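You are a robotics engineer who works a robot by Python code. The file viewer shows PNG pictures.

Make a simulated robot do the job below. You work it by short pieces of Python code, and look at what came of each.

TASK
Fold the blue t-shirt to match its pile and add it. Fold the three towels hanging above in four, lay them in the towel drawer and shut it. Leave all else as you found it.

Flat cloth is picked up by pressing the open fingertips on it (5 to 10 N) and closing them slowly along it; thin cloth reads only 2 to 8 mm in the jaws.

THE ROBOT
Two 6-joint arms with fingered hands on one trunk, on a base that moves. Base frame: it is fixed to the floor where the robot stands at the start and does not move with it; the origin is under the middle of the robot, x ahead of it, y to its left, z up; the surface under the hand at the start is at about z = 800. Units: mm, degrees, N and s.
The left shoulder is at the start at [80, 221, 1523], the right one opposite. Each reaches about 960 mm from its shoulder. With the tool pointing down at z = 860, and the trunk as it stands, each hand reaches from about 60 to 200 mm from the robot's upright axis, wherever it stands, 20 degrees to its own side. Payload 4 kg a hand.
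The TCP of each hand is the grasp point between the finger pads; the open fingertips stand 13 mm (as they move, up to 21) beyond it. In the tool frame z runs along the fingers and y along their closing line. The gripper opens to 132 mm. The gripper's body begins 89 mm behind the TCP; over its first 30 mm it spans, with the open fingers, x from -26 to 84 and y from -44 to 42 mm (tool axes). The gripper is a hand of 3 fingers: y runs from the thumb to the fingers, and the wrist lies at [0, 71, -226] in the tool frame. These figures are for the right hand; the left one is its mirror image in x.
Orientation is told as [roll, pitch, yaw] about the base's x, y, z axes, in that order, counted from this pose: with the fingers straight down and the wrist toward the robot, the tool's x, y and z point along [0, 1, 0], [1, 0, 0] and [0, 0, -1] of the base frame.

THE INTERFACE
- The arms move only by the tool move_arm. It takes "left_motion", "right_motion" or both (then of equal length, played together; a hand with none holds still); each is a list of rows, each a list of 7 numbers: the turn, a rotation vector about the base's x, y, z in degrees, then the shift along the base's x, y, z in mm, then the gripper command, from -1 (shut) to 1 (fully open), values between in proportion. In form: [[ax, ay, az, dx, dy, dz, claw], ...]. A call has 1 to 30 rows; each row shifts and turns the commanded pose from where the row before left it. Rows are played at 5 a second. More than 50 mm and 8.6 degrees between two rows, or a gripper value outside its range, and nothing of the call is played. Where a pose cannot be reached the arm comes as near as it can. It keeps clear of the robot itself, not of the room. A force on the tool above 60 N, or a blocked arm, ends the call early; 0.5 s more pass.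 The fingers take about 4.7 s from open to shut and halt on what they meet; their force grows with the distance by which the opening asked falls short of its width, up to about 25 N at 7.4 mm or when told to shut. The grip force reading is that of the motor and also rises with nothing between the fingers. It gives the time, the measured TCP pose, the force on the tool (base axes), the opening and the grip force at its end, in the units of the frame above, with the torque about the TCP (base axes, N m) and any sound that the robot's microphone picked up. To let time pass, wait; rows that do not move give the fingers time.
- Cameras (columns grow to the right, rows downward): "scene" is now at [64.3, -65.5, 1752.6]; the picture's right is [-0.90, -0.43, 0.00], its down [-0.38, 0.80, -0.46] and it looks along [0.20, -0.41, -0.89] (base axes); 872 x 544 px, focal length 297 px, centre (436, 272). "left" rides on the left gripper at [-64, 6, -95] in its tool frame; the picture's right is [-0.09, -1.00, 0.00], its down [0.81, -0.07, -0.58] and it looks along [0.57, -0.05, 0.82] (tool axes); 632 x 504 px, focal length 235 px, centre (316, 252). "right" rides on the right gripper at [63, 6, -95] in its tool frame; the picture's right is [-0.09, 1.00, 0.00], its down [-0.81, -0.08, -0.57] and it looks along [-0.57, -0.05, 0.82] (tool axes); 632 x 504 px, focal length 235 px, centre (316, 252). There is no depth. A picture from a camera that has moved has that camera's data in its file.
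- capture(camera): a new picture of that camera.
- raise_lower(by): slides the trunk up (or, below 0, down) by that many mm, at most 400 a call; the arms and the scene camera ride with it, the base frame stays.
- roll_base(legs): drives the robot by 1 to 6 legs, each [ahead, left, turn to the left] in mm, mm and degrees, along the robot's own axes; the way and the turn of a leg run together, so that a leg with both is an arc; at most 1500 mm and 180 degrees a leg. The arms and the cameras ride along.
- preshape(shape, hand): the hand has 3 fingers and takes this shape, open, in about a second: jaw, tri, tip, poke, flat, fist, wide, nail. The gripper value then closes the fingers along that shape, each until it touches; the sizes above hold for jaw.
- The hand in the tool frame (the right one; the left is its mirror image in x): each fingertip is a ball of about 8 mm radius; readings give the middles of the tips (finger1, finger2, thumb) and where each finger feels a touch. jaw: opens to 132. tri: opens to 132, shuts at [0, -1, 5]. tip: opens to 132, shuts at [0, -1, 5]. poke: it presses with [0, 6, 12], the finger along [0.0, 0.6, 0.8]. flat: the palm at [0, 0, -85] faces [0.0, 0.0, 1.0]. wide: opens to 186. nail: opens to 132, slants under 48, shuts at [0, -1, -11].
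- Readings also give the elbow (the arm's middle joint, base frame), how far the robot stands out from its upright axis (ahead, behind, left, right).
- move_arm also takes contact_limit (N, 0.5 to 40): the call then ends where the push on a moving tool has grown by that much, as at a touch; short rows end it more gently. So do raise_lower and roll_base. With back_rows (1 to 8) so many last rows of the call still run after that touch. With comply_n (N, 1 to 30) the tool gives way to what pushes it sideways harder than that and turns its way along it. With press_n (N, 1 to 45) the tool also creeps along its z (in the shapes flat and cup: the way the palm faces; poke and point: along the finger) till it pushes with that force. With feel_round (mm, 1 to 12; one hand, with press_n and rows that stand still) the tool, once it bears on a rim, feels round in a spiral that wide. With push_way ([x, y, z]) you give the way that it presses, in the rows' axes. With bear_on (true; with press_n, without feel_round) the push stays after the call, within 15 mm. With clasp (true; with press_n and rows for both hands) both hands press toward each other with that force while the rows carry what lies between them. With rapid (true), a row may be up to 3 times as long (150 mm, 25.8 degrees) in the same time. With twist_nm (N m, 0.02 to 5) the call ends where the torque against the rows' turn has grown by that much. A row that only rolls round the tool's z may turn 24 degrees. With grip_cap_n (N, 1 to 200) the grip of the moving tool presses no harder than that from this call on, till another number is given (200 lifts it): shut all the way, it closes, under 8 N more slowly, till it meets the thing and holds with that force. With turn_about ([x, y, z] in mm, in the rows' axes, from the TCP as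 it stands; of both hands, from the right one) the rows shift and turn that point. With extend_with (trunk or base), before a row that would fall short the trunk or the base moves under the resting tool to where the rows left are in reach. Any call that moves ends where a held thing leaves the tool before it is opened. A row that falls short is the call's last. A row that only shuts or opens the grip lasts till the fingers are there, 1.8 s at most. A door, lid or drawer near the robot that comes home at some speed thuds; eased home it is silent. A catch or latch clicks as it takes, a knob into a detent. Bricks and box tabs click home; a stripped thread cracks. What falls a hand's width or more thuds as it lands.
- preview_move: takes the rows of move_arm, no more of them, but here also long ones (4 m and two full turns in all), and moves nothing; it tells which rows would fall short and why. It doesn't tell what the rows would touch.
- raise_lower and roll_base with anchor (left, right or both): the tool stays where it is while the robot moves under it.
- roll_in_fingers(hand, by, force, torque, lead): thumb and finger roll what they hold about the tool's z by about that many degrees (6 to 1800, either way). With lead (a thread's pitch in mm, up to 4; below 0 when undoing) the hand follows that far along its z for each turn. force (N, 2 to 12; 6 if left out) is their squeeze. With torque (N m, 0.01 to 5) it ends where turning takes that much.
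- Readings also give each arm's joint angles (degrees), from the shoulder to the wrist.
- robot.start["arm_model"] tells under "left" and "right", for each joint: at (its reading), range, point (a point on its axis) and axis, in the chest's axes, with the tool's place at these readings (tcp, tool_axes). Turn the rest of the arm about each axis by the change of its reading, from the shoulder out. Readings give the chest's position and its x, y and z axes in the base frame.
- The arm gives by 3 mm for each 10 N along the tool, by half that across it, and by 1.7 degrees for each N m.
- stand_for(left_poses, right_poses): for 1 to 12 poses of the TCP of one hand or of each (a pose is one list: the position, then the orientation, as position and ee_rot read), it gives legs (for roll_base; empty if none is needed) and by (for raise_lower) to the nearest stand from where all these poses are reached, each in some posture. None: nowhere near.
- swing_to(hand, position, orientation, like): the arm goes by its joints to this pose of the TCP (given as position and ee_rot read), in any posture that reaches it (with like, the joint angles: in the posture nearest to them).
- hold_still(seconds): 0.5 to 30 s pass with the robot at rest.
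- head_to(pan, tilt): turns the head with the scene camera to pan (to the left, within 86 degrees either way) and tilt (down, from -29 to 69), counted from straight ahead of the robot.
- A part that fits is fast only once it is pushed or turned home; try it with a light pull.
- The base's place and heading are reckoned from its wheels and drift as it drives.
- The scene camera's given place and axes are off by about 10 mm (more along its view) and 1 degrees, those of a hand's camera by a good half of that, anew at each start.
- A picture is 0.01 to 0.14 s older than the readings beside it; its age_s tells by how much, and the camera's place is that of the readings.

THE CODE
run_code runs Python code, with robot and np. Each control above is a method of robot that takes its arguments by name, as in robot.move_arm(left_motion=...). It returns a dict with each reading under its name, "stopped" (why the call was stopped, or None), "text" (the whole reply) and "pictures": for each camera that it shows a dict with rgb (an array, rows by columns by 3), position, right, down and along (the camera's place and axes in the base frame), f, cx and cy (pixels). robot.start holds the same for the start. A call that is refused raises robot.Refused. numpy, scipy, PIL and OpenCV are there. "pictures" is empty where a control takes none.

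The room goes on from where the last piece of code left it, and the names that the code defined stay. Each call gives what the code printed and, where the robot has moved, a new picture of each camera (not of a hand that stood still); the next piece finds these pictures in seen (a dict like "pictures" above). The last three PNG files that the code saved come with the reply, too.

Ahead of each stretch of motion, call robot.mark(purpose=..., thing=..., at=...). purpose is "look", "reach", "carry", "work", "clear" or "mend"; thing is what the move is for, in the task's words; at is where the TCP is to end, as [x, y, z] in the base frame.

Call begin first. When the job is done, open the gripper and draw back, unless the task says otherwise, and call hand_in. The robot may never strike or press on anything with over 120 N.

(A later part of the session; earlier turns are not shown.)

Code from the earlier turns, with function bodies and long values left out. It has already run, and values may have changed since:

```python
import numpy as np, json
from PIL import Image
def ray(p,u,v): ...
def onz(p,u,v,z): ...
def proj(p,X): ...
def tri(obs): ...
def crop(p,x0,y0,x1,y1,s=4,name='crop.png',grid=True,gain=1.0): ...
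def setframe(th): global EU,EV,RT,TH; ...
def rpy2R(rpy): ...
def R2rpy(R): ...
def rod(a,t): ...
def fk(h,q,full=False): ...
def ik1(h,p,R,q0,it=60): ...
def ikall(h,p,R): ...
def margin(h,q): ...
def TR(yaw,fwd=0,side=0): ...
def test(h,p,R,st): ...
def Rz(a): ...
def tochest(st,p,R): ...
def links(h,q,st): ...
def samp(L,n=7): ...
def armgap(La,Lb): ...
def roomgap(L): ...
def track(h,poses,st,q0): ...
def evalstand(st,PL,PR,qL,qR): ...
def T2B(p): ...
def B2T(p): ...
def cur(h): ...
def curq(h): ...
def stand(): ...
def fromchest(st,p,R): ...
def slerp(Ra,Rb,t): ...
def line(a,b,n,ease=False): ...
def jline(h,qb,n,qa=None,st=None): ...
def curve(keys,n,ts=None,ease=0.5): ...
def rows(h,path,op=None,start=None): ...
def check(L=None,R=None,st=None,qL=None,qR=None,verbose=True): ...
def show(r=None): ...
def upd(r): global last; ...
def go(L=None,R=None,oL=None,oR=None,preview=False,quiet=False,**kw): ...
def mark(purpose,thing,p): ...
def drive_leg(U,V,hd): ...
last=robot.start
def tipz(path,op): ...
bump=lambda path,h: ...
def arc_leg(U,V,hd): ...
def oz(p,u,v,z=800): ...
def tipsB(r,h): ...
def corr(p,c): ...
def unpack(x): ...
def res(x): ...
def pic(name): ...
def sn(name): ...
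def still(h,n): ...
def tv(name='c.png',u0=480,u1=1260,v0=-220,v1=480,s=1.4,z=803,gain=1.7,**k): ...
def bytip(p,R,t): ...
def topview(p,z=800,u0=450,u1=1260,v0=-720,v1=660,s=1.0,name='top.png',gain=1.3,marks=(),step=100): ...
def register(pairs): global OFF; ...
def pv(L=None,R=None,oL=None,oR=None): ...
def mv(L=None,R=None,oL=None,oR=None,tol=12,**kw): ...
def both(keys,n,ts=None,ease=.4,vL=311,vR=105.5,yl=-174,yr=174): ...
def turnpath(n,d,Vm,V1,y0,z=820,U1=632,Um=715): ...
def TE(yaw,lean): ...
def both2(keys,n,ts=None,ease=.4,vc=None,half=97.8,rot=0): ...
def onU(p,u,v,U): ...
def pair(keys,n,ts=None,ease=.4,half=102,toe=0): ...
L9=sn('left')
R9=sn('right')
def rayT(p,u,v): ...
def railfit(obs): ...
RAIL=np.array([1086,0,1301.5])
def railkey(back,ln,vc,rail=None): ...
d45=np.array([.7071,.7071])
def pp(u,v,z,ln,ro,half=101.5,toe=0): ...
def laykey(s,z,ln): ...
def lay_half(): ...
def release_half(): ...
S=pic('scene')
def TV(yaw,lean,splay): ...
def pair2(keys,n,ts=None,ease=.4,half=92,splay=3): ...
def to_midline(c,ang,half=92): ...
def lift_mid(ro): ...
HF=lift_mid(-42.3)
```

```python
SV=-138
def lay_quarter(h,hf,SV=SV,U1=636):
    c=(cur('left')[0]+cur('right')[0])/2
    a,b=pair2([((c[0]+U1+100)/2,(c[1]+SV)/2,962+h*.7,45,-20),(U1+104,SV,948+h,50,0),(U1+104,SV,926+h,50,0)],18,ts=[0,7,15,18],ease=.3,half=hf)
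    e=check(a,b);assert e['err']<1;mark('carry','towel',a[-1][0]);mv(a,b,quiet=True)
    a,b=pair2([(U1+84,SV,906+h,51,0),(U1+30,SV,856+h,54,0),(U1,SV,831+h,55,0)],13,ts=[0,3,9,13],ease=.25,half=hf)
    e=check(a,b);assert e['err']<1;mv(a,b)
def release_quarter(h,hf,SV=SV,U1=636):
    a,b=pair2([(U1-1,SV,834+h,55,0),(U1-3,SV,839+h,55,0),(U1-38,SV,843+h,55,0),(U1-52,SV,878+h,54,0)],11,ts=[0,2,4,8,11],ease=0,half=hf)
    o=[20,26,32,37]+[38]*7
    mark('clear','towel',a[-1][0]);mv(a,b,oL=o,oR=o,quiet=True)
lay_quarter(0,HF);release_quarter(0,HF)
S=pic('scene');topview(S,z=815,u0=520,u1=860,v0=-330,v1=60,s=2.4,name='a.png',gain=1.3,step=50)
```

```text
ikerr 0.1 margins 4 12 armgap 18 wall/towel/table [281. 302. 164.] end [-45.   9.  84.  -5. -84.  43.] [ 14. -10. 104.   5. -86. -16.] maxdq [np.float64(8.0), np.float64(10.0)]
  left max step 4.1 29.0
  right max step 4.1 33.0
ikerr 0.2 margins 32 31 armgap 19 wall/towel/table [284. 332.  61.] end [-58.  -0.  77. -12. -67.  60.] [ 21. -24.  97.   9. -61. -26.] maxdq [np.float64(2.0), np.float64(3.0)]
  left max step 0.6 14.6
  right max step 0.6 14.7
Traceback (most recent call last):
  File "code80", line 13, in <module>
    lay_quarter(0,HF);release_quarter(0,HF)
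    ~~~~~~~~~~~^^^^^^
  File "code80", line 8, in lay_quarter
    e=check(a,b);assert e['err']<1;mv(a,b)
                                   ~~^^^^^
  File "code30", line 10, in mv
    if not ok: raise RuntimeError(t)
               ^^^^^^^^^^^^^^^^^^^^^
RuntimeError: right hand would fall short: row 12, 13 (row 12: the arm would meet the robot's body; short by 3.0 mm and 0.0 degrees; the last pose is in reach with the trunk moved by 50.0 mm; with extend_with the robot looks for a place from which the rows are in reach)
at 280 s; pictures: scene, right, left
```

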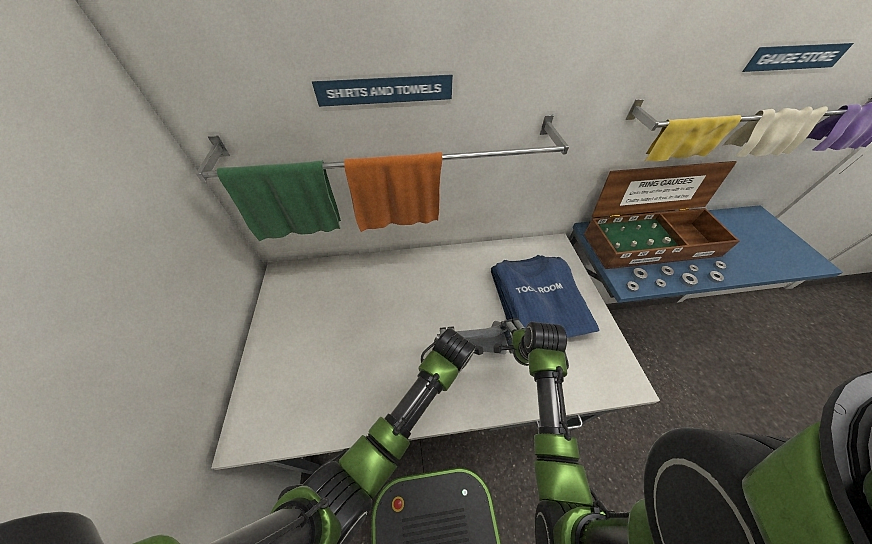

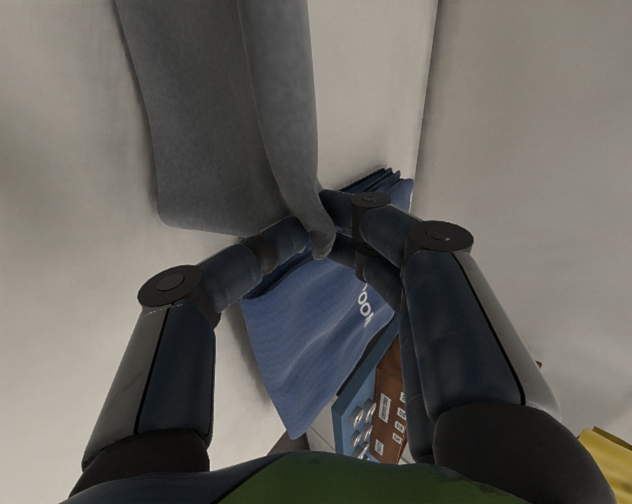

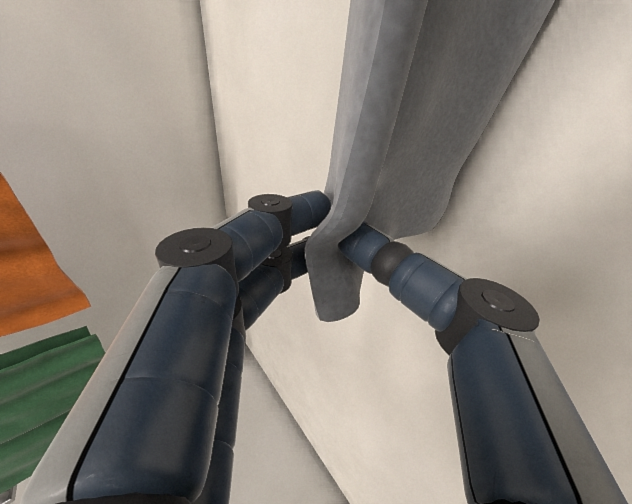

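```python
def q_paths(h,hf,SV,U1,ln):
    a1,b1=pair2([(U1+104,SV,934+h,50,0),(U1+102,SV,924+h,50,0),(U1+84,SV,906+h,50,0),(U1+30,SV,856+h,ln,0),(U1,SV,831+h,ln,0)],18,ts=[0,4,5.5,8,14,18],ease=.2,half=hf)
    return a1,b1
def q_rel(h,hf,SV,U1,ln):
    return pair2([(U1-1,SV,834+h,ln,0),(U1-3,SV,838+h,ln,0),(U1-32,SV,846+h,ln,0),(U1-38,SV,885+h,ln,0)],11,ts=[0,2,4,8,11],ease=0,half=hf)
for U1 in (650,670,690,710):
  for ln in (44,50):
    for h in (0,44):
        a,b=q_paths(h,HF,SV,U1,ln);a2,b2=pair2([(U1-32,SV,846+h,ln,0)],1,half=HF);a3,b3=pair2([(U1-38,SV,885+h,ln,0)],1,half=HF)
        ok,t=pv(a+a2+a3,b+b2+b3);print(U1,ln,h,ok,t[:60])
```

```text
650 44 0 False right hand would fall short: row 20 (row 20: the arm would m
650 44 44 False right hand would fall short: row 19, 20 (row 19: the arm wou
650 50 0 False right hand would fall short: row 19, 20 (row 19: the arm wou
650 50 44 False right hand would fall short: row 19, 20 (row 19: the arm wou
670 44 0 True every row is in reach
670 44 44 False right hand would fall short: row 20 (row 20: the arm would m
670 50 0 False right hand would fall short: row 20 (row 20: the arm would m
670 50 44 False right hand would fall short: row 19, 20 (row 19: the arm wou
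690 44 0 True every row is in reach
690 44 44 True every row is in reach
690 50 0 True every row is in reach
690 50 44 False right hand would fall short: row 20 (row 20: the arm would m
710 44 0 True every row is in reach
710 44 44 True every row is in reach
710 50 0 True every row is in reach
710 50 44 True every row is in reach
at 280 s; pictures: scene
```

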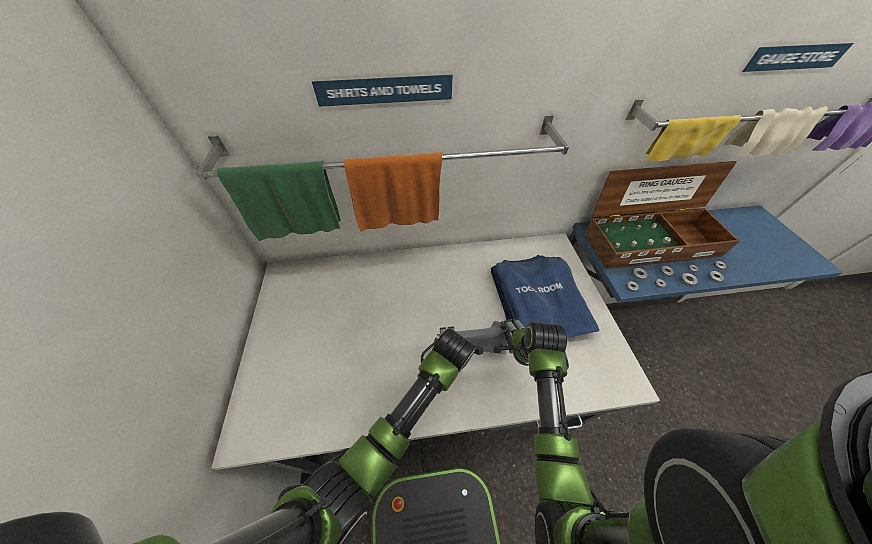

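```python
U1=700;SV=-136
a,b=pair2([(U1+85,SV,942,50,0),(U1+104,SV,936,50,0),(U1+102,SV,924,50,0),(U1+84,SV,906,50,0),(U1+30,SV,856,48,0),(U1,SV,831,48,0)],22,ts=[0,4,7,9,12,18,22],ease=.15,half=HF)
e=check(a,b);assert e['err']<1;mv(a,b)
a,b=q_rel(0,HF,SV,U1,48);o=[20,26,32,37]+[38]*7
mark('clear','grey towel',a[-1][0]);mv(a,b,oL=o,oR=o)
S=pic('scene');topview(S,z=815,u0=560,u1=900,v0=-330,v1=60,s=2.4,name='a.png',gain=1.3,step=50)
```

```text
ikerr 0.2 margins 30 27 armgap 19 wall/towel/table [284. 264.  73.] end [-48.   7.  70.  -4. -71.  47.] [ 14. -12.  91.   4. -72. -17.] maxdq [np.float64(2.0), np.float64(2.0)]
  left max step 0.4 13.8
  right max step 0.4 13.8
t 284.4 stopped: None stand [ 224.   50.    0. 1510.]
  left [700.6 -44.5 831.6] rpy [ -3.3 -48.2   0.1] F [ 2.6 -3.3  1.8] open 6.0 grip 24.8 q [-48.   7.  71.  -5. -71.  47.]
  right [ 700.3 -228.4  831.9] rpy [  2.8 -48.3  -0. ] F [2.2 0.9 4.3] open 9.9 grip 24.7 q [ 14. -13.  92.   4. -72. -17.]
  > left joints allow a turn about the tool's z of: [310.0, -250.0]
  > right joints allow a turn about the tool's z of: [190.0, -150.0]
t 287.1 stopped: None stand [ 224.   50.    0. 1510.]
  left [660.6 -42.  883.6] rpy [ -2.5 -47.7  -0.1] F [1.7 0.7 1.4] open 37.2 grip 0.1 q [-52.   1.  87.  -5. -82.  50.]
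  right [ 661.6 -227.9  884.4] rpy [  2.9 -47.7  -0.1] F [ 1.9 -3.9  2.2] open 39.6 grip 0.1 q [ 16. -20. 107.   4. -80. -18.]
  > left joints allow a turn about the tool's z of: [240.0, -90.0]
  > right joints allow a turn about the tool's z of: [140.0, -130.0]
at 287 s; pictures: scene, right, left, a.png
```

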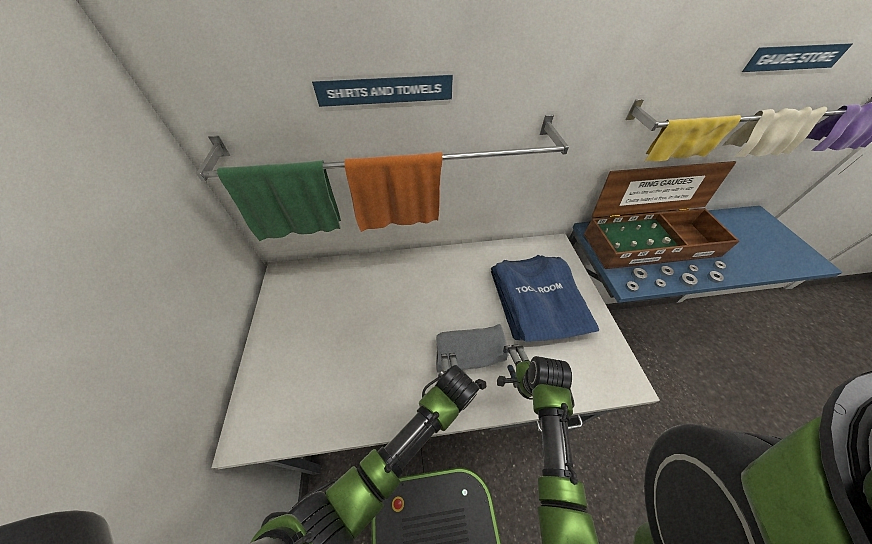

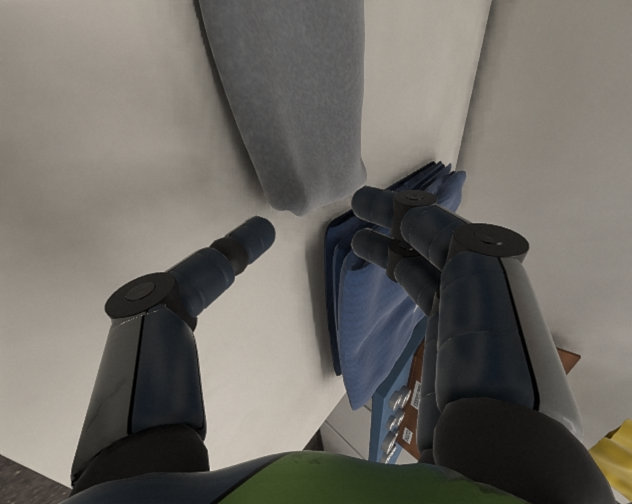

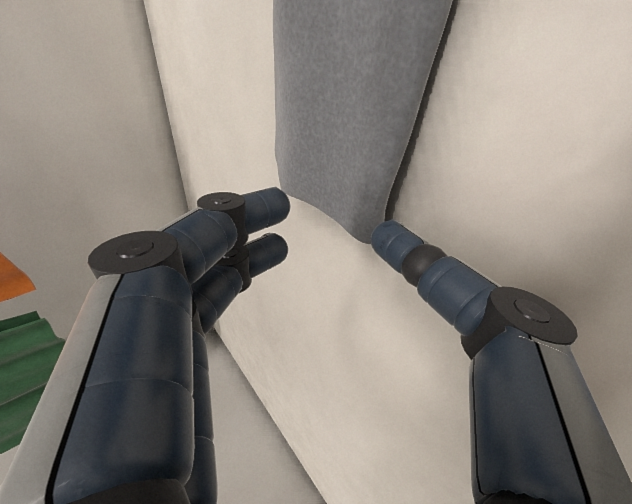

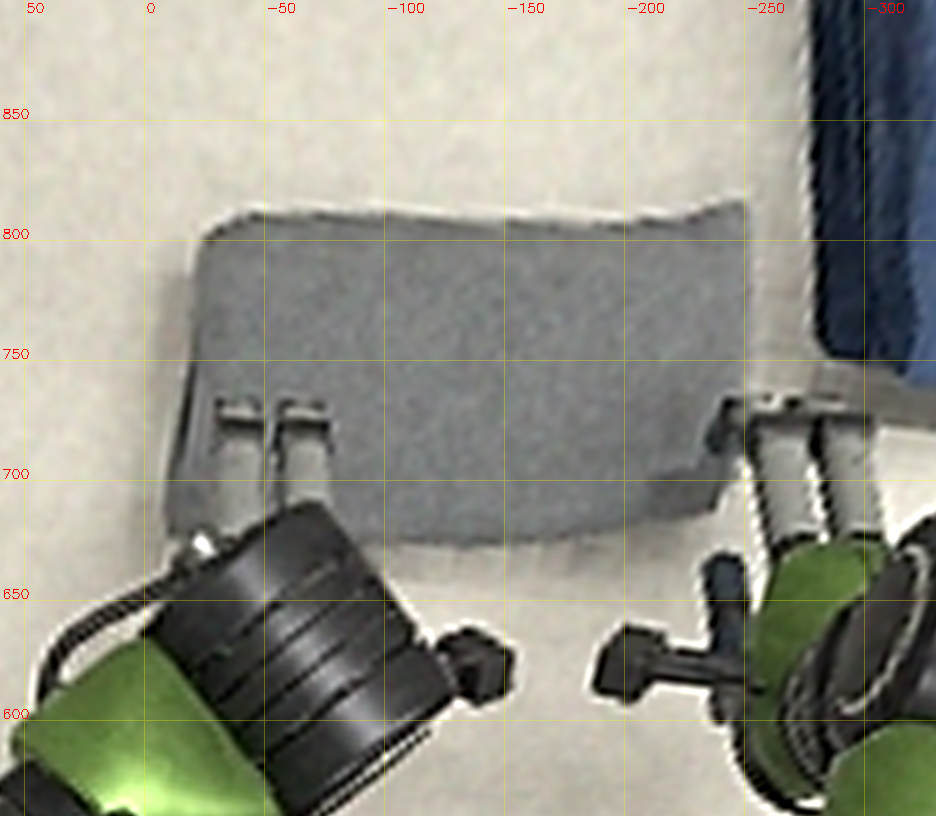

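```python
def to_rail(vc,name):
    c=(cur('left')[0]+cur('right')[0])/2
    a,b=pair([(c[0]+70,c[1]+(vc-c[1])*.3,1020,60),(900,c[1]+(vc-c[1])*.85,1200,68),(1005,vc,1270,62)],24,ts=[0,7,17,24],half=103,toe=2)
    e=check(a,b);assert e['err']<1
    mark('reach',name,RAIL+[0,vc,0])
    mv(a,b,oL=np.linspace(38,62,24),oR=np.linspace(38,62,24),quiet=True)
    upd(robot.raise_lower(by=1583-stand()[3]));show()
to_rail(50,'orange towel')
```

```text
ikerr 0.2 margins 6 6 armgap 22 wall/towel/table [283.  33. 137.] end [ -12.   39.   91.   -4. -109.    8.] [ -11.   39.   92.   -4. -109.    8.] maxdq [np.float64(4.0), np.float64(4.0)]
  left max step 1.9 34.7
  right max step 1.9 34.9
t 294.4 stopped: None stand [ 228.   51.    0. 1583.]
  left [1005.5  153.  1343.1] rpy [ -0.1 -62.2  -1.8] F [ 1.5 -0.2  2.1] open 61.2 grip 0.0 q [ -12.   39.   93.   -4. -110.    8.]
  right [1005.9  -52.8 1342.8] rpy [  0.2 -62.3   2. ] F [ 1.6 -4.3  4.1] open 60.9 grip 0.2 q [ -12.   38.   94.   -4. -110.    8.]
at 294 s; pictures: scene, right, left
```

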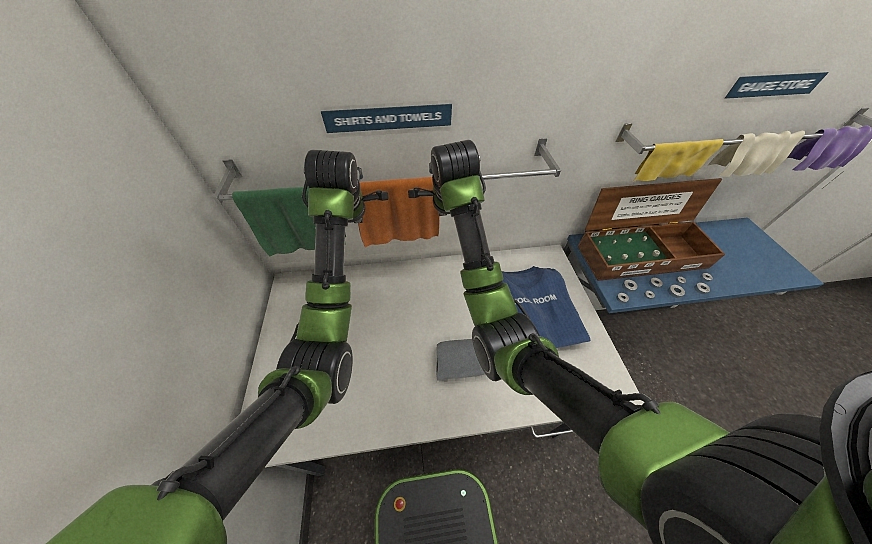

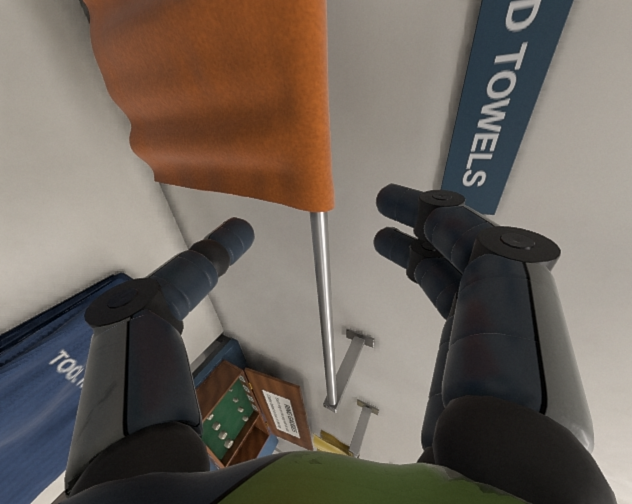

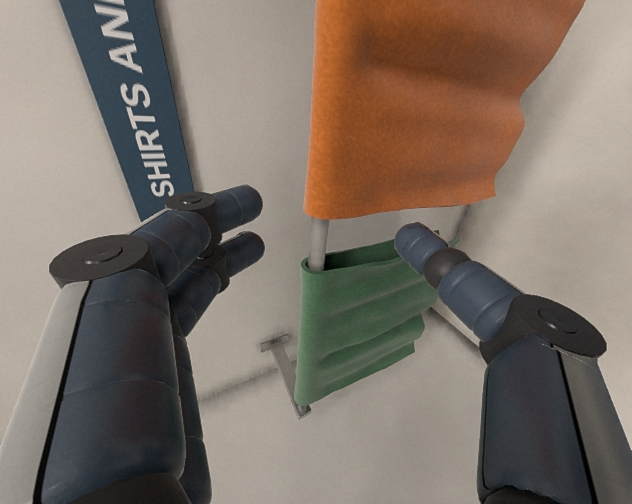

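```python
La=sn('left');Ra=sn('right')
ul=oz(La,318,240,1301.5);ur=oz(Ra,319.5,228,1301.5)
print('now',ul,ur,'before',oz(L9,319,240,1301.5),oz(R9,318,225,1301.5))
e1=onU(La,320,219,1078);e2=onU(Ra,318,211,1078);print(e1,e2)
def take(vc,rail,name):
    a,b=pair([railkey(45,50,vc,rail),railkey(20,43,vc,rail),railkey(0,40,vc,rail)],12,half=101)
    e=check(a,b);assert e['err']<1
    mv(a,b,oL=np.linspace(61,52,12),oR=np.linspace(61,52,12),quiet=True)
    mark('work',name,rail+[0,vc,0])
    go(still('left',7),still('right',7),oL=list(np.linspace(44,0,7)),oR=list(np.linspace(44,0,7)),grip_cap_n=10)
    assert 17<last['left_opening']<28 and 17<last['right_opening']<28
    a,b=pair([railkey(10,40.5,vc,rail),railkey(27,42,vc,rail)],24,ts=[0,6,24],ease=0,half=101)
    go(a,b,oL=0,oR=0)
    print(last['left_fingertips'],last['right_fingertips'])
du=(ul[0]+ur[0])/2-(oz(L9,319,240,1301.5)[0]+oz(R9,318,225,1301.5)[0])/2
RAILo=np.array([1086+du,0,1301.5]);VC=(e1[1]+e2[1])/2;print(RAILo,VC);assert abs(du)<6 and abs(VC-50)<10
take(VC,RAILo,'orange towel')
```

```text
now [1083.9  205.9 1301.5] [1085.9  -95.6 1301.5] before [1084.9 -108.4 1301.5] [1086.8 -404.6 1301.5]
[1078.   182.1 1305.2] [1078.   -75.1 1305.6]
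[1085.     0.  1301.5] 53.49526912087858
ikerr 0.0 margins 3 3 armgap 26 wall/towel/table [282. -32. 458.] end [ -10.   67.   37.   -0. -104.   10.] [ -10.   66.   38.    0. -105.   10.] maxdq [np.float64(6.0), np.float64(6.0)]
  left max step 2.3 8.9
  right max step 2.3 9.0
t 301.1 stopped: None stand [ 229.   51.    0. 1583.]
  left [1084.4  155.  1302.5] rpy [ -0.3 -40.    0.4] F [0.4 0.1 1.9] open 25.2 grip 9.6 q [ -10.   66.   41.    0. -106.   10.]
  right [1084.2  -47.6 1302.9] rpy [ -0.4 -39.8   0.2] F [ 3.2 -2.4  2.7] open 22.8 grip 10.0 q [ -10.   66.   41.   -0. -107.   10.]
  > left_mean force: [1.29, -0.22, 1.36]
  > right_mean force: [1.24, -2.93, 2.59]
  > left joints allow a turn about the tool's z of: [180.0, -160.0]
  > right joints allow a turn about the tool's z of: [160.0, -180.0]
t 306.5 stopped: None stand [ 229.   51.    0. 1583.]
  left [1066.8  154.3 1321.6] rpy [ -0.1 -42.1  -0.3] F [1.6 0.6 0.6] open 10.8 grip 10.1 q [ -10.   60.   55.   -0. -113.   10.]
  right [1066.1  -47.9 1321.5] rpy [  0.6 -41.9  -0.4] F [ 1.2 -2.2  2.7] open 9.9 grip 9.7 q [ -10.   60.   55.    0. -113.   10.]
  > left joints allow a turn about the tool's z of: [180.0, -160.0]
  > right joints allow a turn about the tool's z of: [160.0, -180.0]
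[[-11.9, 12.0, 4.0], [12.4, 10.9, 2.9], [0.5, -8.5, 2.6]] [[11.8, 10.6, 3.3], [-11.8, 10.1, 3.7], [0.1, -8.3, 1.2]]
at 307 s; pictures: scene, right, left
```

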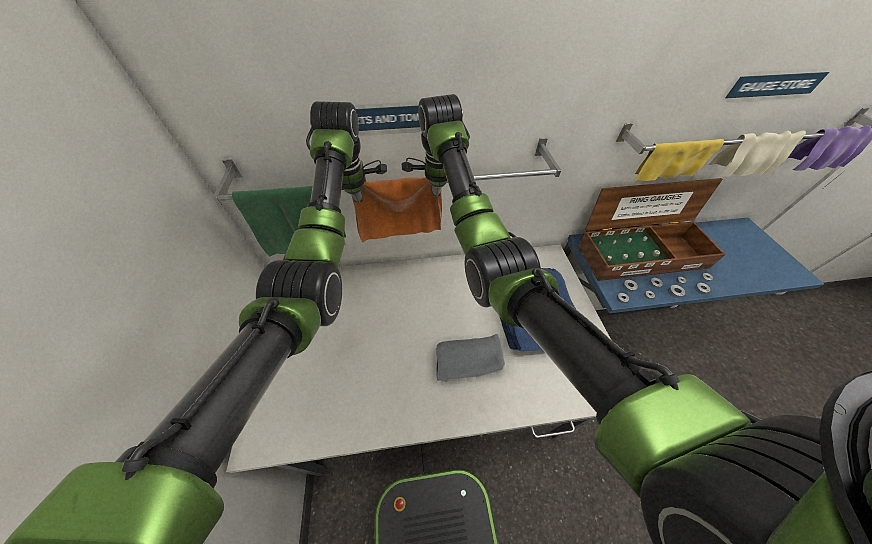

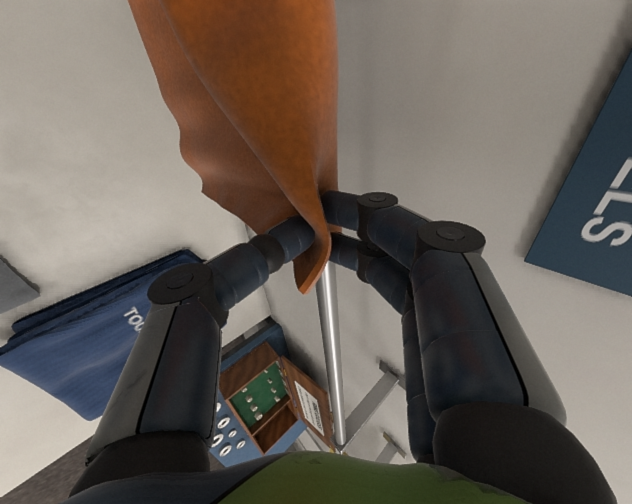

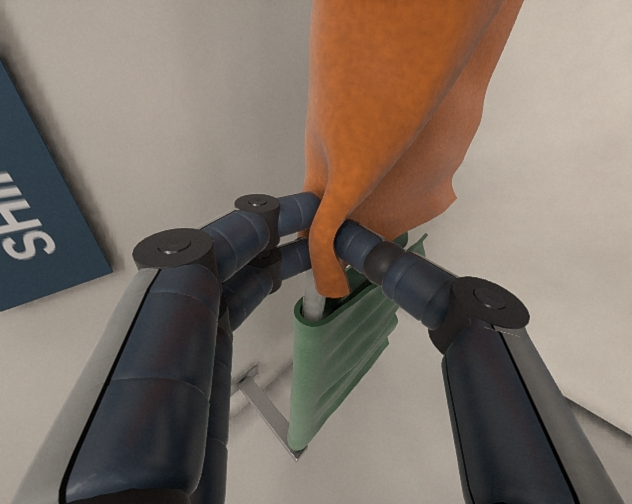

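```python
def pull_off(vc,name):
    a,b=pair([(1030,vc,1342,53),(940,vc,1350,71),(830,vc,1325,75),(790,vc,1260,67),(785,vc,1190,57)],30,ts=[0,5,12,20,25,30],ease=.2,half=101.5)
    e=check(a,b);assert e['err']<1
    mark('carry',name,(640,140,830));mv(a,b,oL=0,oR=0,grip_cap_n=20,quiet=True)
C=np.array([720.,220.])
def lay_half():
    c=(cur('left')[0]+cur('right')[0])/2
    mid=(c[:2]+C+135*d45)/2
    a,b=pair([(*mid,(c[2]+1075)/2+5,60,22),laykey(138,1072,58)],14,ts=[0,7,14],ease=.3,half=101.5)
    e=check(a,b);assert e['err']<1;mv(a,b,quiet=True)
    a,b=pair([laykey(112,1046,57),laykey(0,938,55),laykey(-80,860,55),laykey(-112,829,55)],25,ts=[0,3.5,13,20,25],ease=.25,half=101.5)
    e=check(a,b);assert e['err']<1;mv(a,b)
pull_off(VC,'orange towel')
upd(robot.raise_lower(by=1510-stand()[3]))
crop(pic('left'),280,0,632,330,2,'b.png',gain=1.3)
lay_half();release_half()
S=pic('scene');topview(S,z=806,u0=480,u1=950,v0=-50,v1=430,s=1.8,name='a.png',gain=1.3,step=50)
```

```text
ikerr 0.2 margins 1 1 armgap 27 wall/towel/table [282. -22. 370.] end [ -20.    1.  123.   -6. -109.   17.] [ -20.    1.  123.   -6. -109.   17.] maxdq [np.float64(5.0), np.float64(5.0)]
  left max step 2.8 17.7
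  right max step 2.8 17.7
ikerr 0.2 margins 7 8 armgap 26 wall/towel/table [197. 149. 296.] end [   1.   -4.  120.  -13. -103.   39.] [-32.  31.  73.   4. -86. -12.] maxdq [np.float64(2.0), np.float64(5.0)]
  left max step 3.8 19.9
  right max step 3.8 26.0
ikerr 0.2 margins 13 29 armgap 27 wall/towel/table [200. 153.  59.] end [-45. -19.  94. -15. -75.  94.] [-23.  -4.  80.   6. -62. -24.] maxdq [np.float64(4.0), np.float64(2.0)]
  left max step 0.2 19.8
  right max step 0.3 19.8
t 327.1 stopped: None stand [ 224.   51.    0. 1510.]
  left [570.  211.4 829.8] rpy [  0.1 -54.9  44.9] F [ 2.9 -1.4  0.3] open 10.2 grip 19.8 q [-45. -19.  94. -16. -75.  94.]
  right [712.7  69.1 829.4] rpy [  0.3 -55.3  45. ] F [ 2.4 -1.   1. ] open 9.0 grip 20.0 q [-24.  -4.  80.   6. -62. -24.]
  > left joints allow a turn about the tool's z of: [70.0, -60.0]
  > right joints allow a turn about the tool's z of: [200.0, -130.0]
at 330 s; pictures: scene, right, left, b.png, a.png
```

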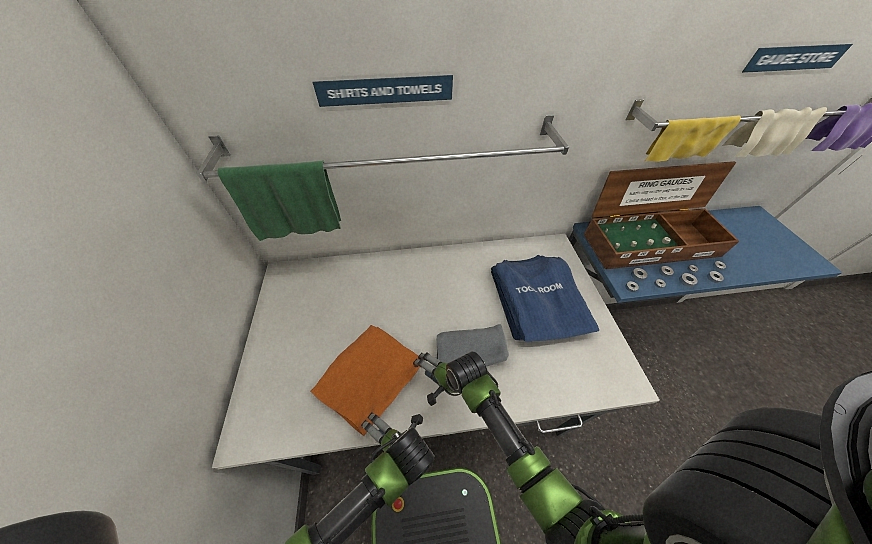

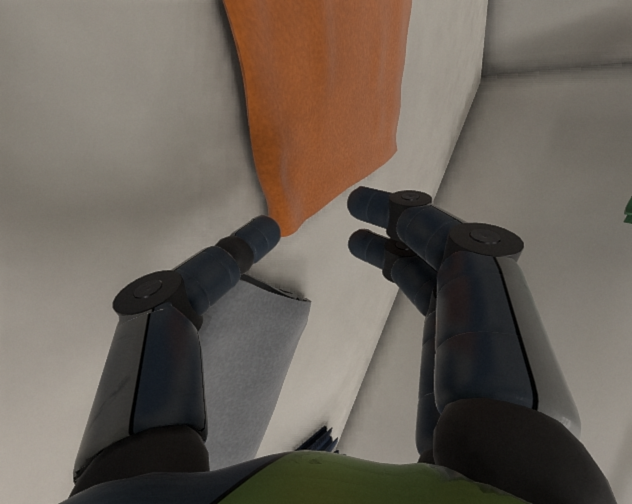

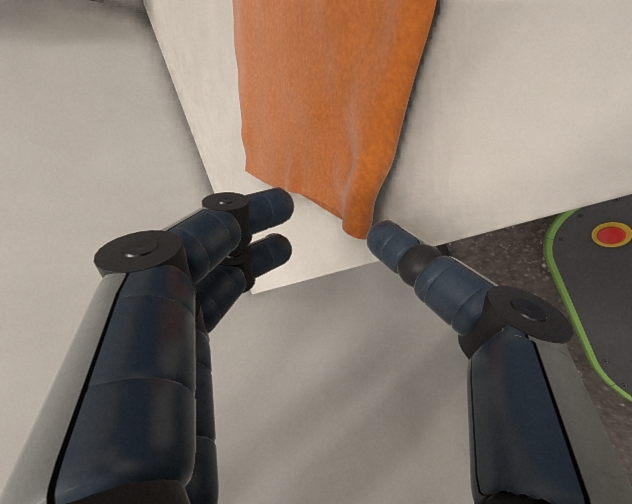

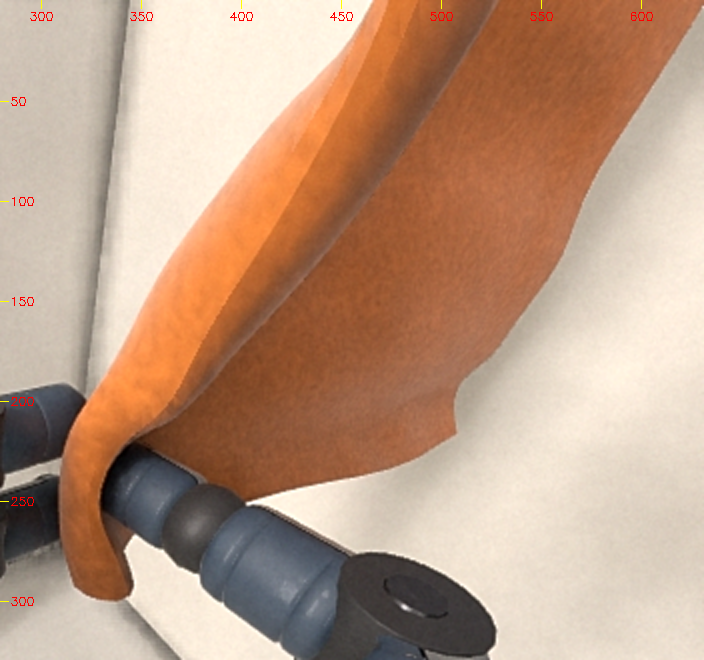

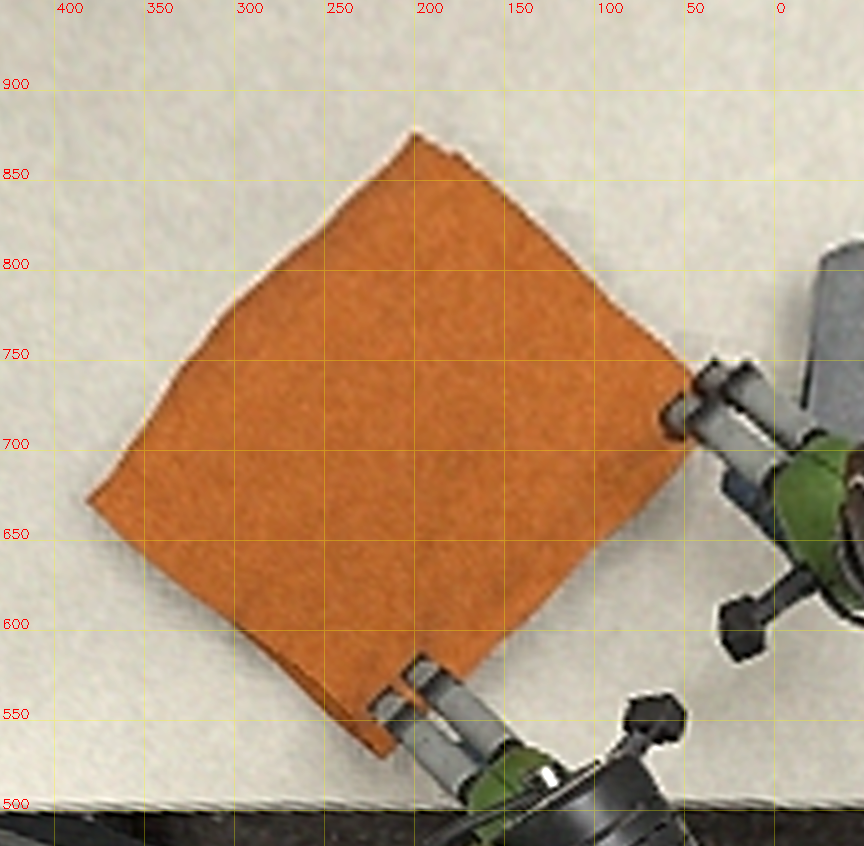

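```python
def to_midline(c,ang,name,half=92):
    ro=ang-90;c=np.array(c,float)
    a,b=pair2([(c[0]-67,c[1]-71,900,46,20,110),(c[0]-32,c[1]-28,893,30,-15,108),(c[0]-3,c[1],862,13,ro+3,half+4),(c[0],c[1],838,3,ro,half),(c[0],c[1],824,0,ro,half)],26,ts=[0,5,12,19,23,26],ease=.25)
    e=check(a,b);assert e['err']<1
    mark('reach',name,a[-1][0])
    o=list(np.linspace(36,62,14))+[62]*12
    mv(a,b,oL=o,oR=o,quiet=True)
    mv(still('left',6),still('right',6),press_n=7,push_way=[0,0,-1],quiet=True)
    Image.fromarray(np.hstack([pic('left')['rgb'],pic('right')['rgb']])).save('b.png')
    mark('work',name,(c[0],c[1],960))
    go(still('left',4),still('right',4),oL=0,oR=0,press_n=7,push_way=[0,0,-1])
    print(last['left_fingertips'],last['right_fingertips'])
to_midline((703,212),48.4,'orange towel')
```

```text
ikerr 0.2 margins 6 17 armgap 19 wall/towel/table [192. 198. 107.] end [  -4.   30.   40.  -22. -103.  -38.] [-33.  15.  62.  39. -88.  69.] maxdq [np.float64(14.0), np.float64(8.0)]
  left max step 6.1 18.8
  right max step 6.1 12.4
t 342.2 stopped: None stand [ 225.   51.    0. 1510.]
  left [764.1 281.2 817.9] rpy [ -3.    0.2 -41.2] F [-0.8 -0.9  5.7] open 4.8 grip 24.7 q [  -3.   30.   39.  -22. -103.  -38.]
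  right [643.4 143.7 819. ] rpy [  3.1  -0.3 -41.5] F [ 1.7 -1.2  8.2] open 7.5 grip 24.8 q [-34.  15.  62.  39. -87.  69.]
  > left_mean force: [-1.29, -0.79, 5.28]
  > right_mean force: [1.1, -1.28, 6.0]
  > left joints allow a turn about the tool's z of: [130.0, -220.0]
  > right joints allow a turn about the tool's z of: [90.0, -80.0]
[[-12.3, 7.8, 3.8], [11.5, 2.4, 5.7], [-0.3, -12.8, 3.2]] [[11.9, 8.4, 5.3], [-12.0, 9.8, 5.3], [-0.6, -12.2, 3.0]]
at 342 s; pictures: scene, right, left, b.png
```

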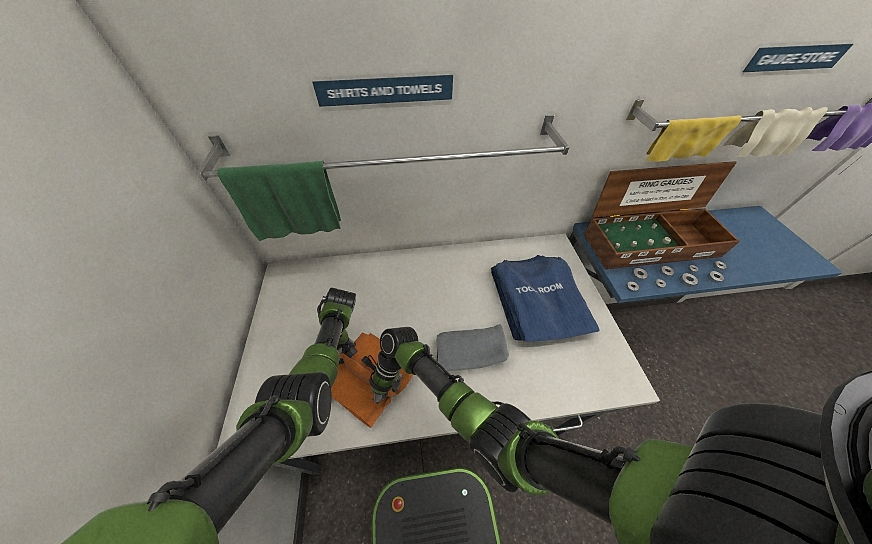

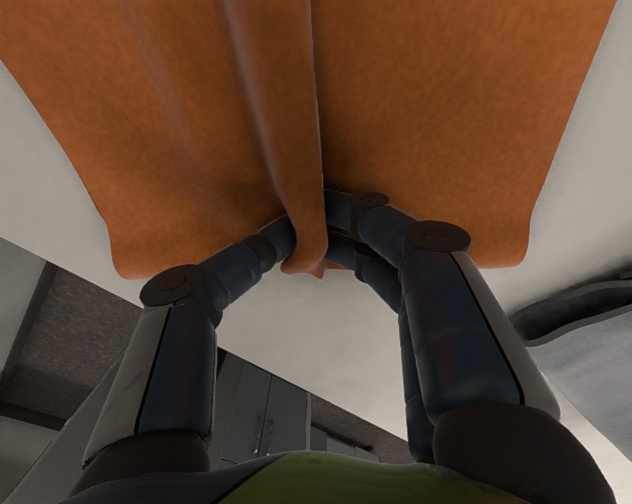

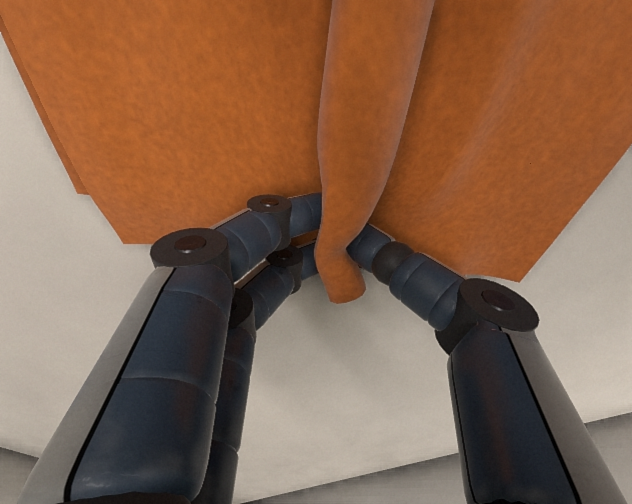

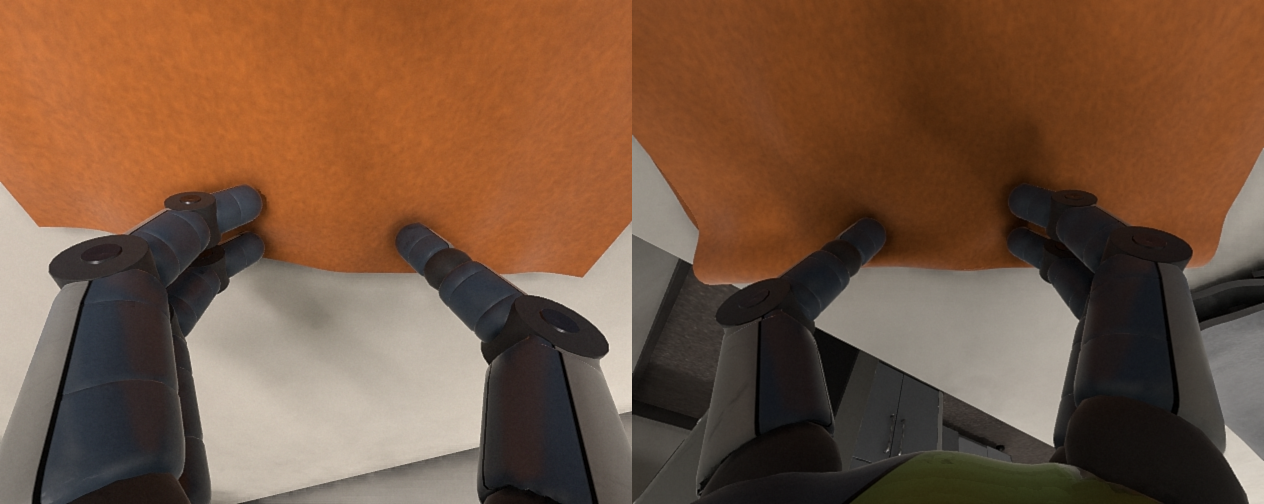

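```python
print(stand()); print(cur('left')[0],cur('right')[0])
```

```text
(np.float64(225.06062112689108), np.float64(51.212800250210286), np.float64(0.18239819722021627), np.float64(1510.3))
[764.1 281.2 817.9] [643.4 143.7 819. ]
at 342 s; pictures: none, as the robot has not moved
```

```python
mark('work','orange towel',(703,212,962))
HF=lift_mid(-41.4);print(HF)
Image.fromarray(np.hstack([pic('left')['rgb'],pic('right')['rgb']])).save('b.png')
```

```text
ikerr 0.2 margins 3 14 armgap 18 wall/towel/table [236. 200. 106.] end [   7.    8.   96.   -5. -111.  -52.] [ -50.   10.   93.    8. -101.   91.] maxdq [np.float64(5.0), np.float64(3.0)]
  left max step 2.6 12.1
  right max step 2.6 12.1
t 345.9 stopped: None stand [ 225.   52.    0. 1510.]
  left [763.5 282.3 960.1] rpy [ -2.8 -31.6 -41.5] F [-1.3 -1.3  0.9] open 4.5 grip 25.3 q [   7.    8.   97.   -5. -111.  -52.]
  right [641.1 143.5 959.3] rpy [  3.1 -31.7 -41.7] F [ 3.  -0.   1.3] open 7.8 grip 25.1 q [ -50.   10.   93.    8. -100.   92.]
  > left joints allow a turn about the tool's z of: [110.0, -10.0]
  > right joints allow a turn about the tool's z of: [80.0, -20.0]
92.50214478360601
at 347 s; pictures: scene, right, left, b.png
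```

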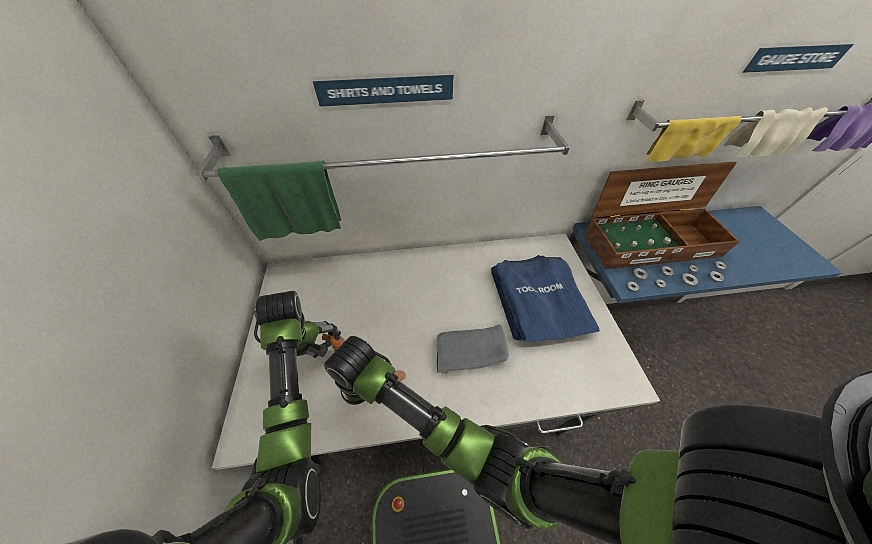

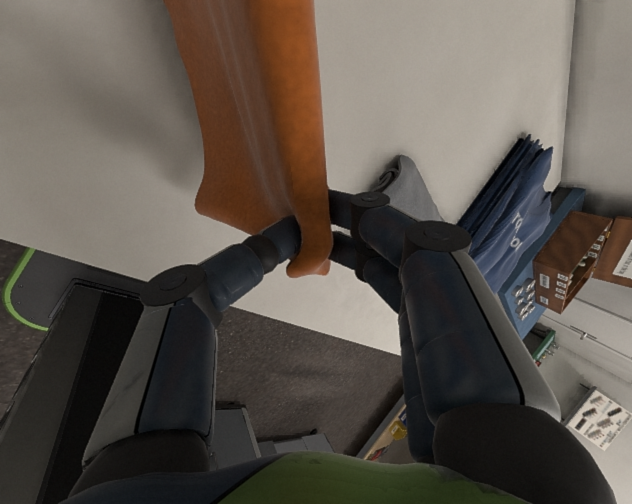

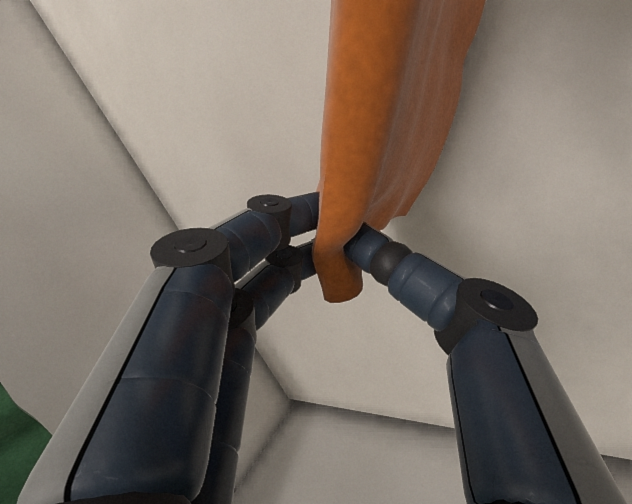

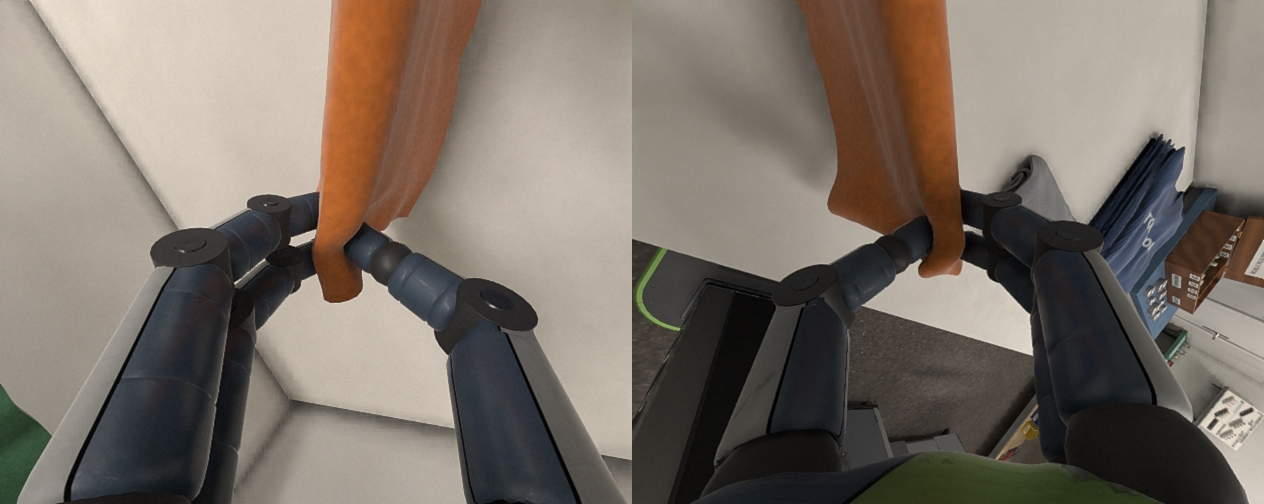

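```python
h=20;SV=-132;U1=700
a,b=pair2([(752,60,978,44,-20),(U1+104,SV,955+h,50,0)],20,ts=[0,10,20],ease=.3,half=HF)
e=check(a,b);print(e)
p=pic('scene');topview(p,815,600,900,-320,60,2.5,'a.png')
```

```text
ikerr 0.0 margins 4 11 armgap 19 wall/towel/table [245. 249. 213.] end [-39.  16.  83.  -4. -89.  36.] [ 11.   0. 102.   4. -93. -12.] maxdq [np.float64(5.0), np.float64(7.0)]
  left max step 2.8 20.0
  right max step 2.9 23.4
{'err': np.float64(0.0034730752145761454), 'mL': np.float64(4.217001257276635), 'mR': np.float64(11.46966952833752), 'gap': np.float64(18.792696521278394), 'room': array([244.5, 248.8, 213.2]), 'a': array([[   6.1,    7.2,   96.8,   -4.4, -110.8,  -49.2],
       [   5. ,    6.6,   97.8,   -3.4, -110.5,  -46. ],
       [   3.6,    6. ,   98.7,   -2.3, -110.1,  -42.5],
       [   2.1,    5.3,   99.7,   -1.3, -109.5,  -38.5],
       [   0.3,    4.7,  100.5,   -0.3, -108.7,  -34.3],
       [  -1.8,    4.1,  101.3,    0.7, -107.7,  -29.8],
       [  -4. ,    3.6,  101.9,    1.5, -106.5,  -25. ],
       [  -6.5,    3.1,  102.3,    2.1, -105. ,  -20. ],
       [  -9.1,    2.8,  102.4,    2.6, -103.3,  -14.8],
       [ -11.9,    2.6,  102.2,    2.9, -101.4,   -9.6],
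       [ -15.1,    3.1,  101.5,    2.4, -100.1,   -4.3],
       [ -18.3,    3.8,  100.4,    1.9,  -98.9,    1. ],
       [ -21.5,    4.7,   99.1,    1.2,  -97.7,    6.3],
       [ -24.6,    5.8,   97.5,    0.4,  -96.5,   11.4],
       [ -27.5,    7.2,   95.5,   -0.4,  -95.3,   16.3],
       [ -30.3,    8.7,   93.3,   -1.2,  -94.1,   21. ],
       [ -32.9,   10.4,   90.8,   -2.1,  -92.9,   25.4],
       [ -35.2,   12.2,   88.2,   -2.9,  -91.7,   29.4],
       [ -37.2,   14. ,   85.5,   -3.7,  -90.6,   33.1],
       [ -39. ,   15.8,   82.8,   -4.4,  -89.4,   36.4]]), 'b': array([[ -48.5,    9. ,   94.5,    7.8, -101. ,   88.6],
       [ -47.2,    7.8,   96.2,    6.9, -101.8,   85.4],
       [ -45.6,    6.4,   98.1,    5.9, -102.4,   81.7],
       [ -43.8,    5. ,   99.9,    4.9, -103. ,   77.6],
       [ -41.8,    3.6,  101.8,    3.8, -103.4,   73.1],
       [ -39.5,    2.1,  103.6,    2.7, -103.5,   68.2],
       [ -36.9,    0.6,  105.2,    1.6, -103.4,   63. ],
       [ -34.1,   -0.9,  106.7,    0.5, -103. ,   57.4],
       [ -30.9,   -2.2,  107.9,   -0.4, -102.2,   51.5],
       [ -27.5,   -3.4,  108.9,   -1.3, -101.2,   45.4],
       [ -23.4,   -4.3,  109.5,   -1.2, -100.3,   39. ],
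       [ -19.2,   -4.9,  109.9,   -0.9,  -99.3,   32.5],
       [ -14.8,   -5.1,  109.9,   -0.5,  -98.4,   26. ],
       [ -10.5,   -5.1,  109.6,    0. ,  -97.5,   19.6],
       [  -6.3,   -4.7,  109. ,    0.6,  -96.7,   13.4],
       [  -2.2,   -4.1,  108.1,    1.3,  -95.9,    7.4],
       [   1.5,   -3.3,  106.9,    2. ,  -95.2,    1.8],
       [   5. ,   -2.2,  105.5,    2.7,  -94.5,   -3.3],
       [   8. ,   -1.1,  104. ,    3.5,  -93.9,   -8. ],
       [  10.7,    0.1,  102.4,    4.1,  -93.3,  -12.1]])}
at 348 s; pictures: a.png
```

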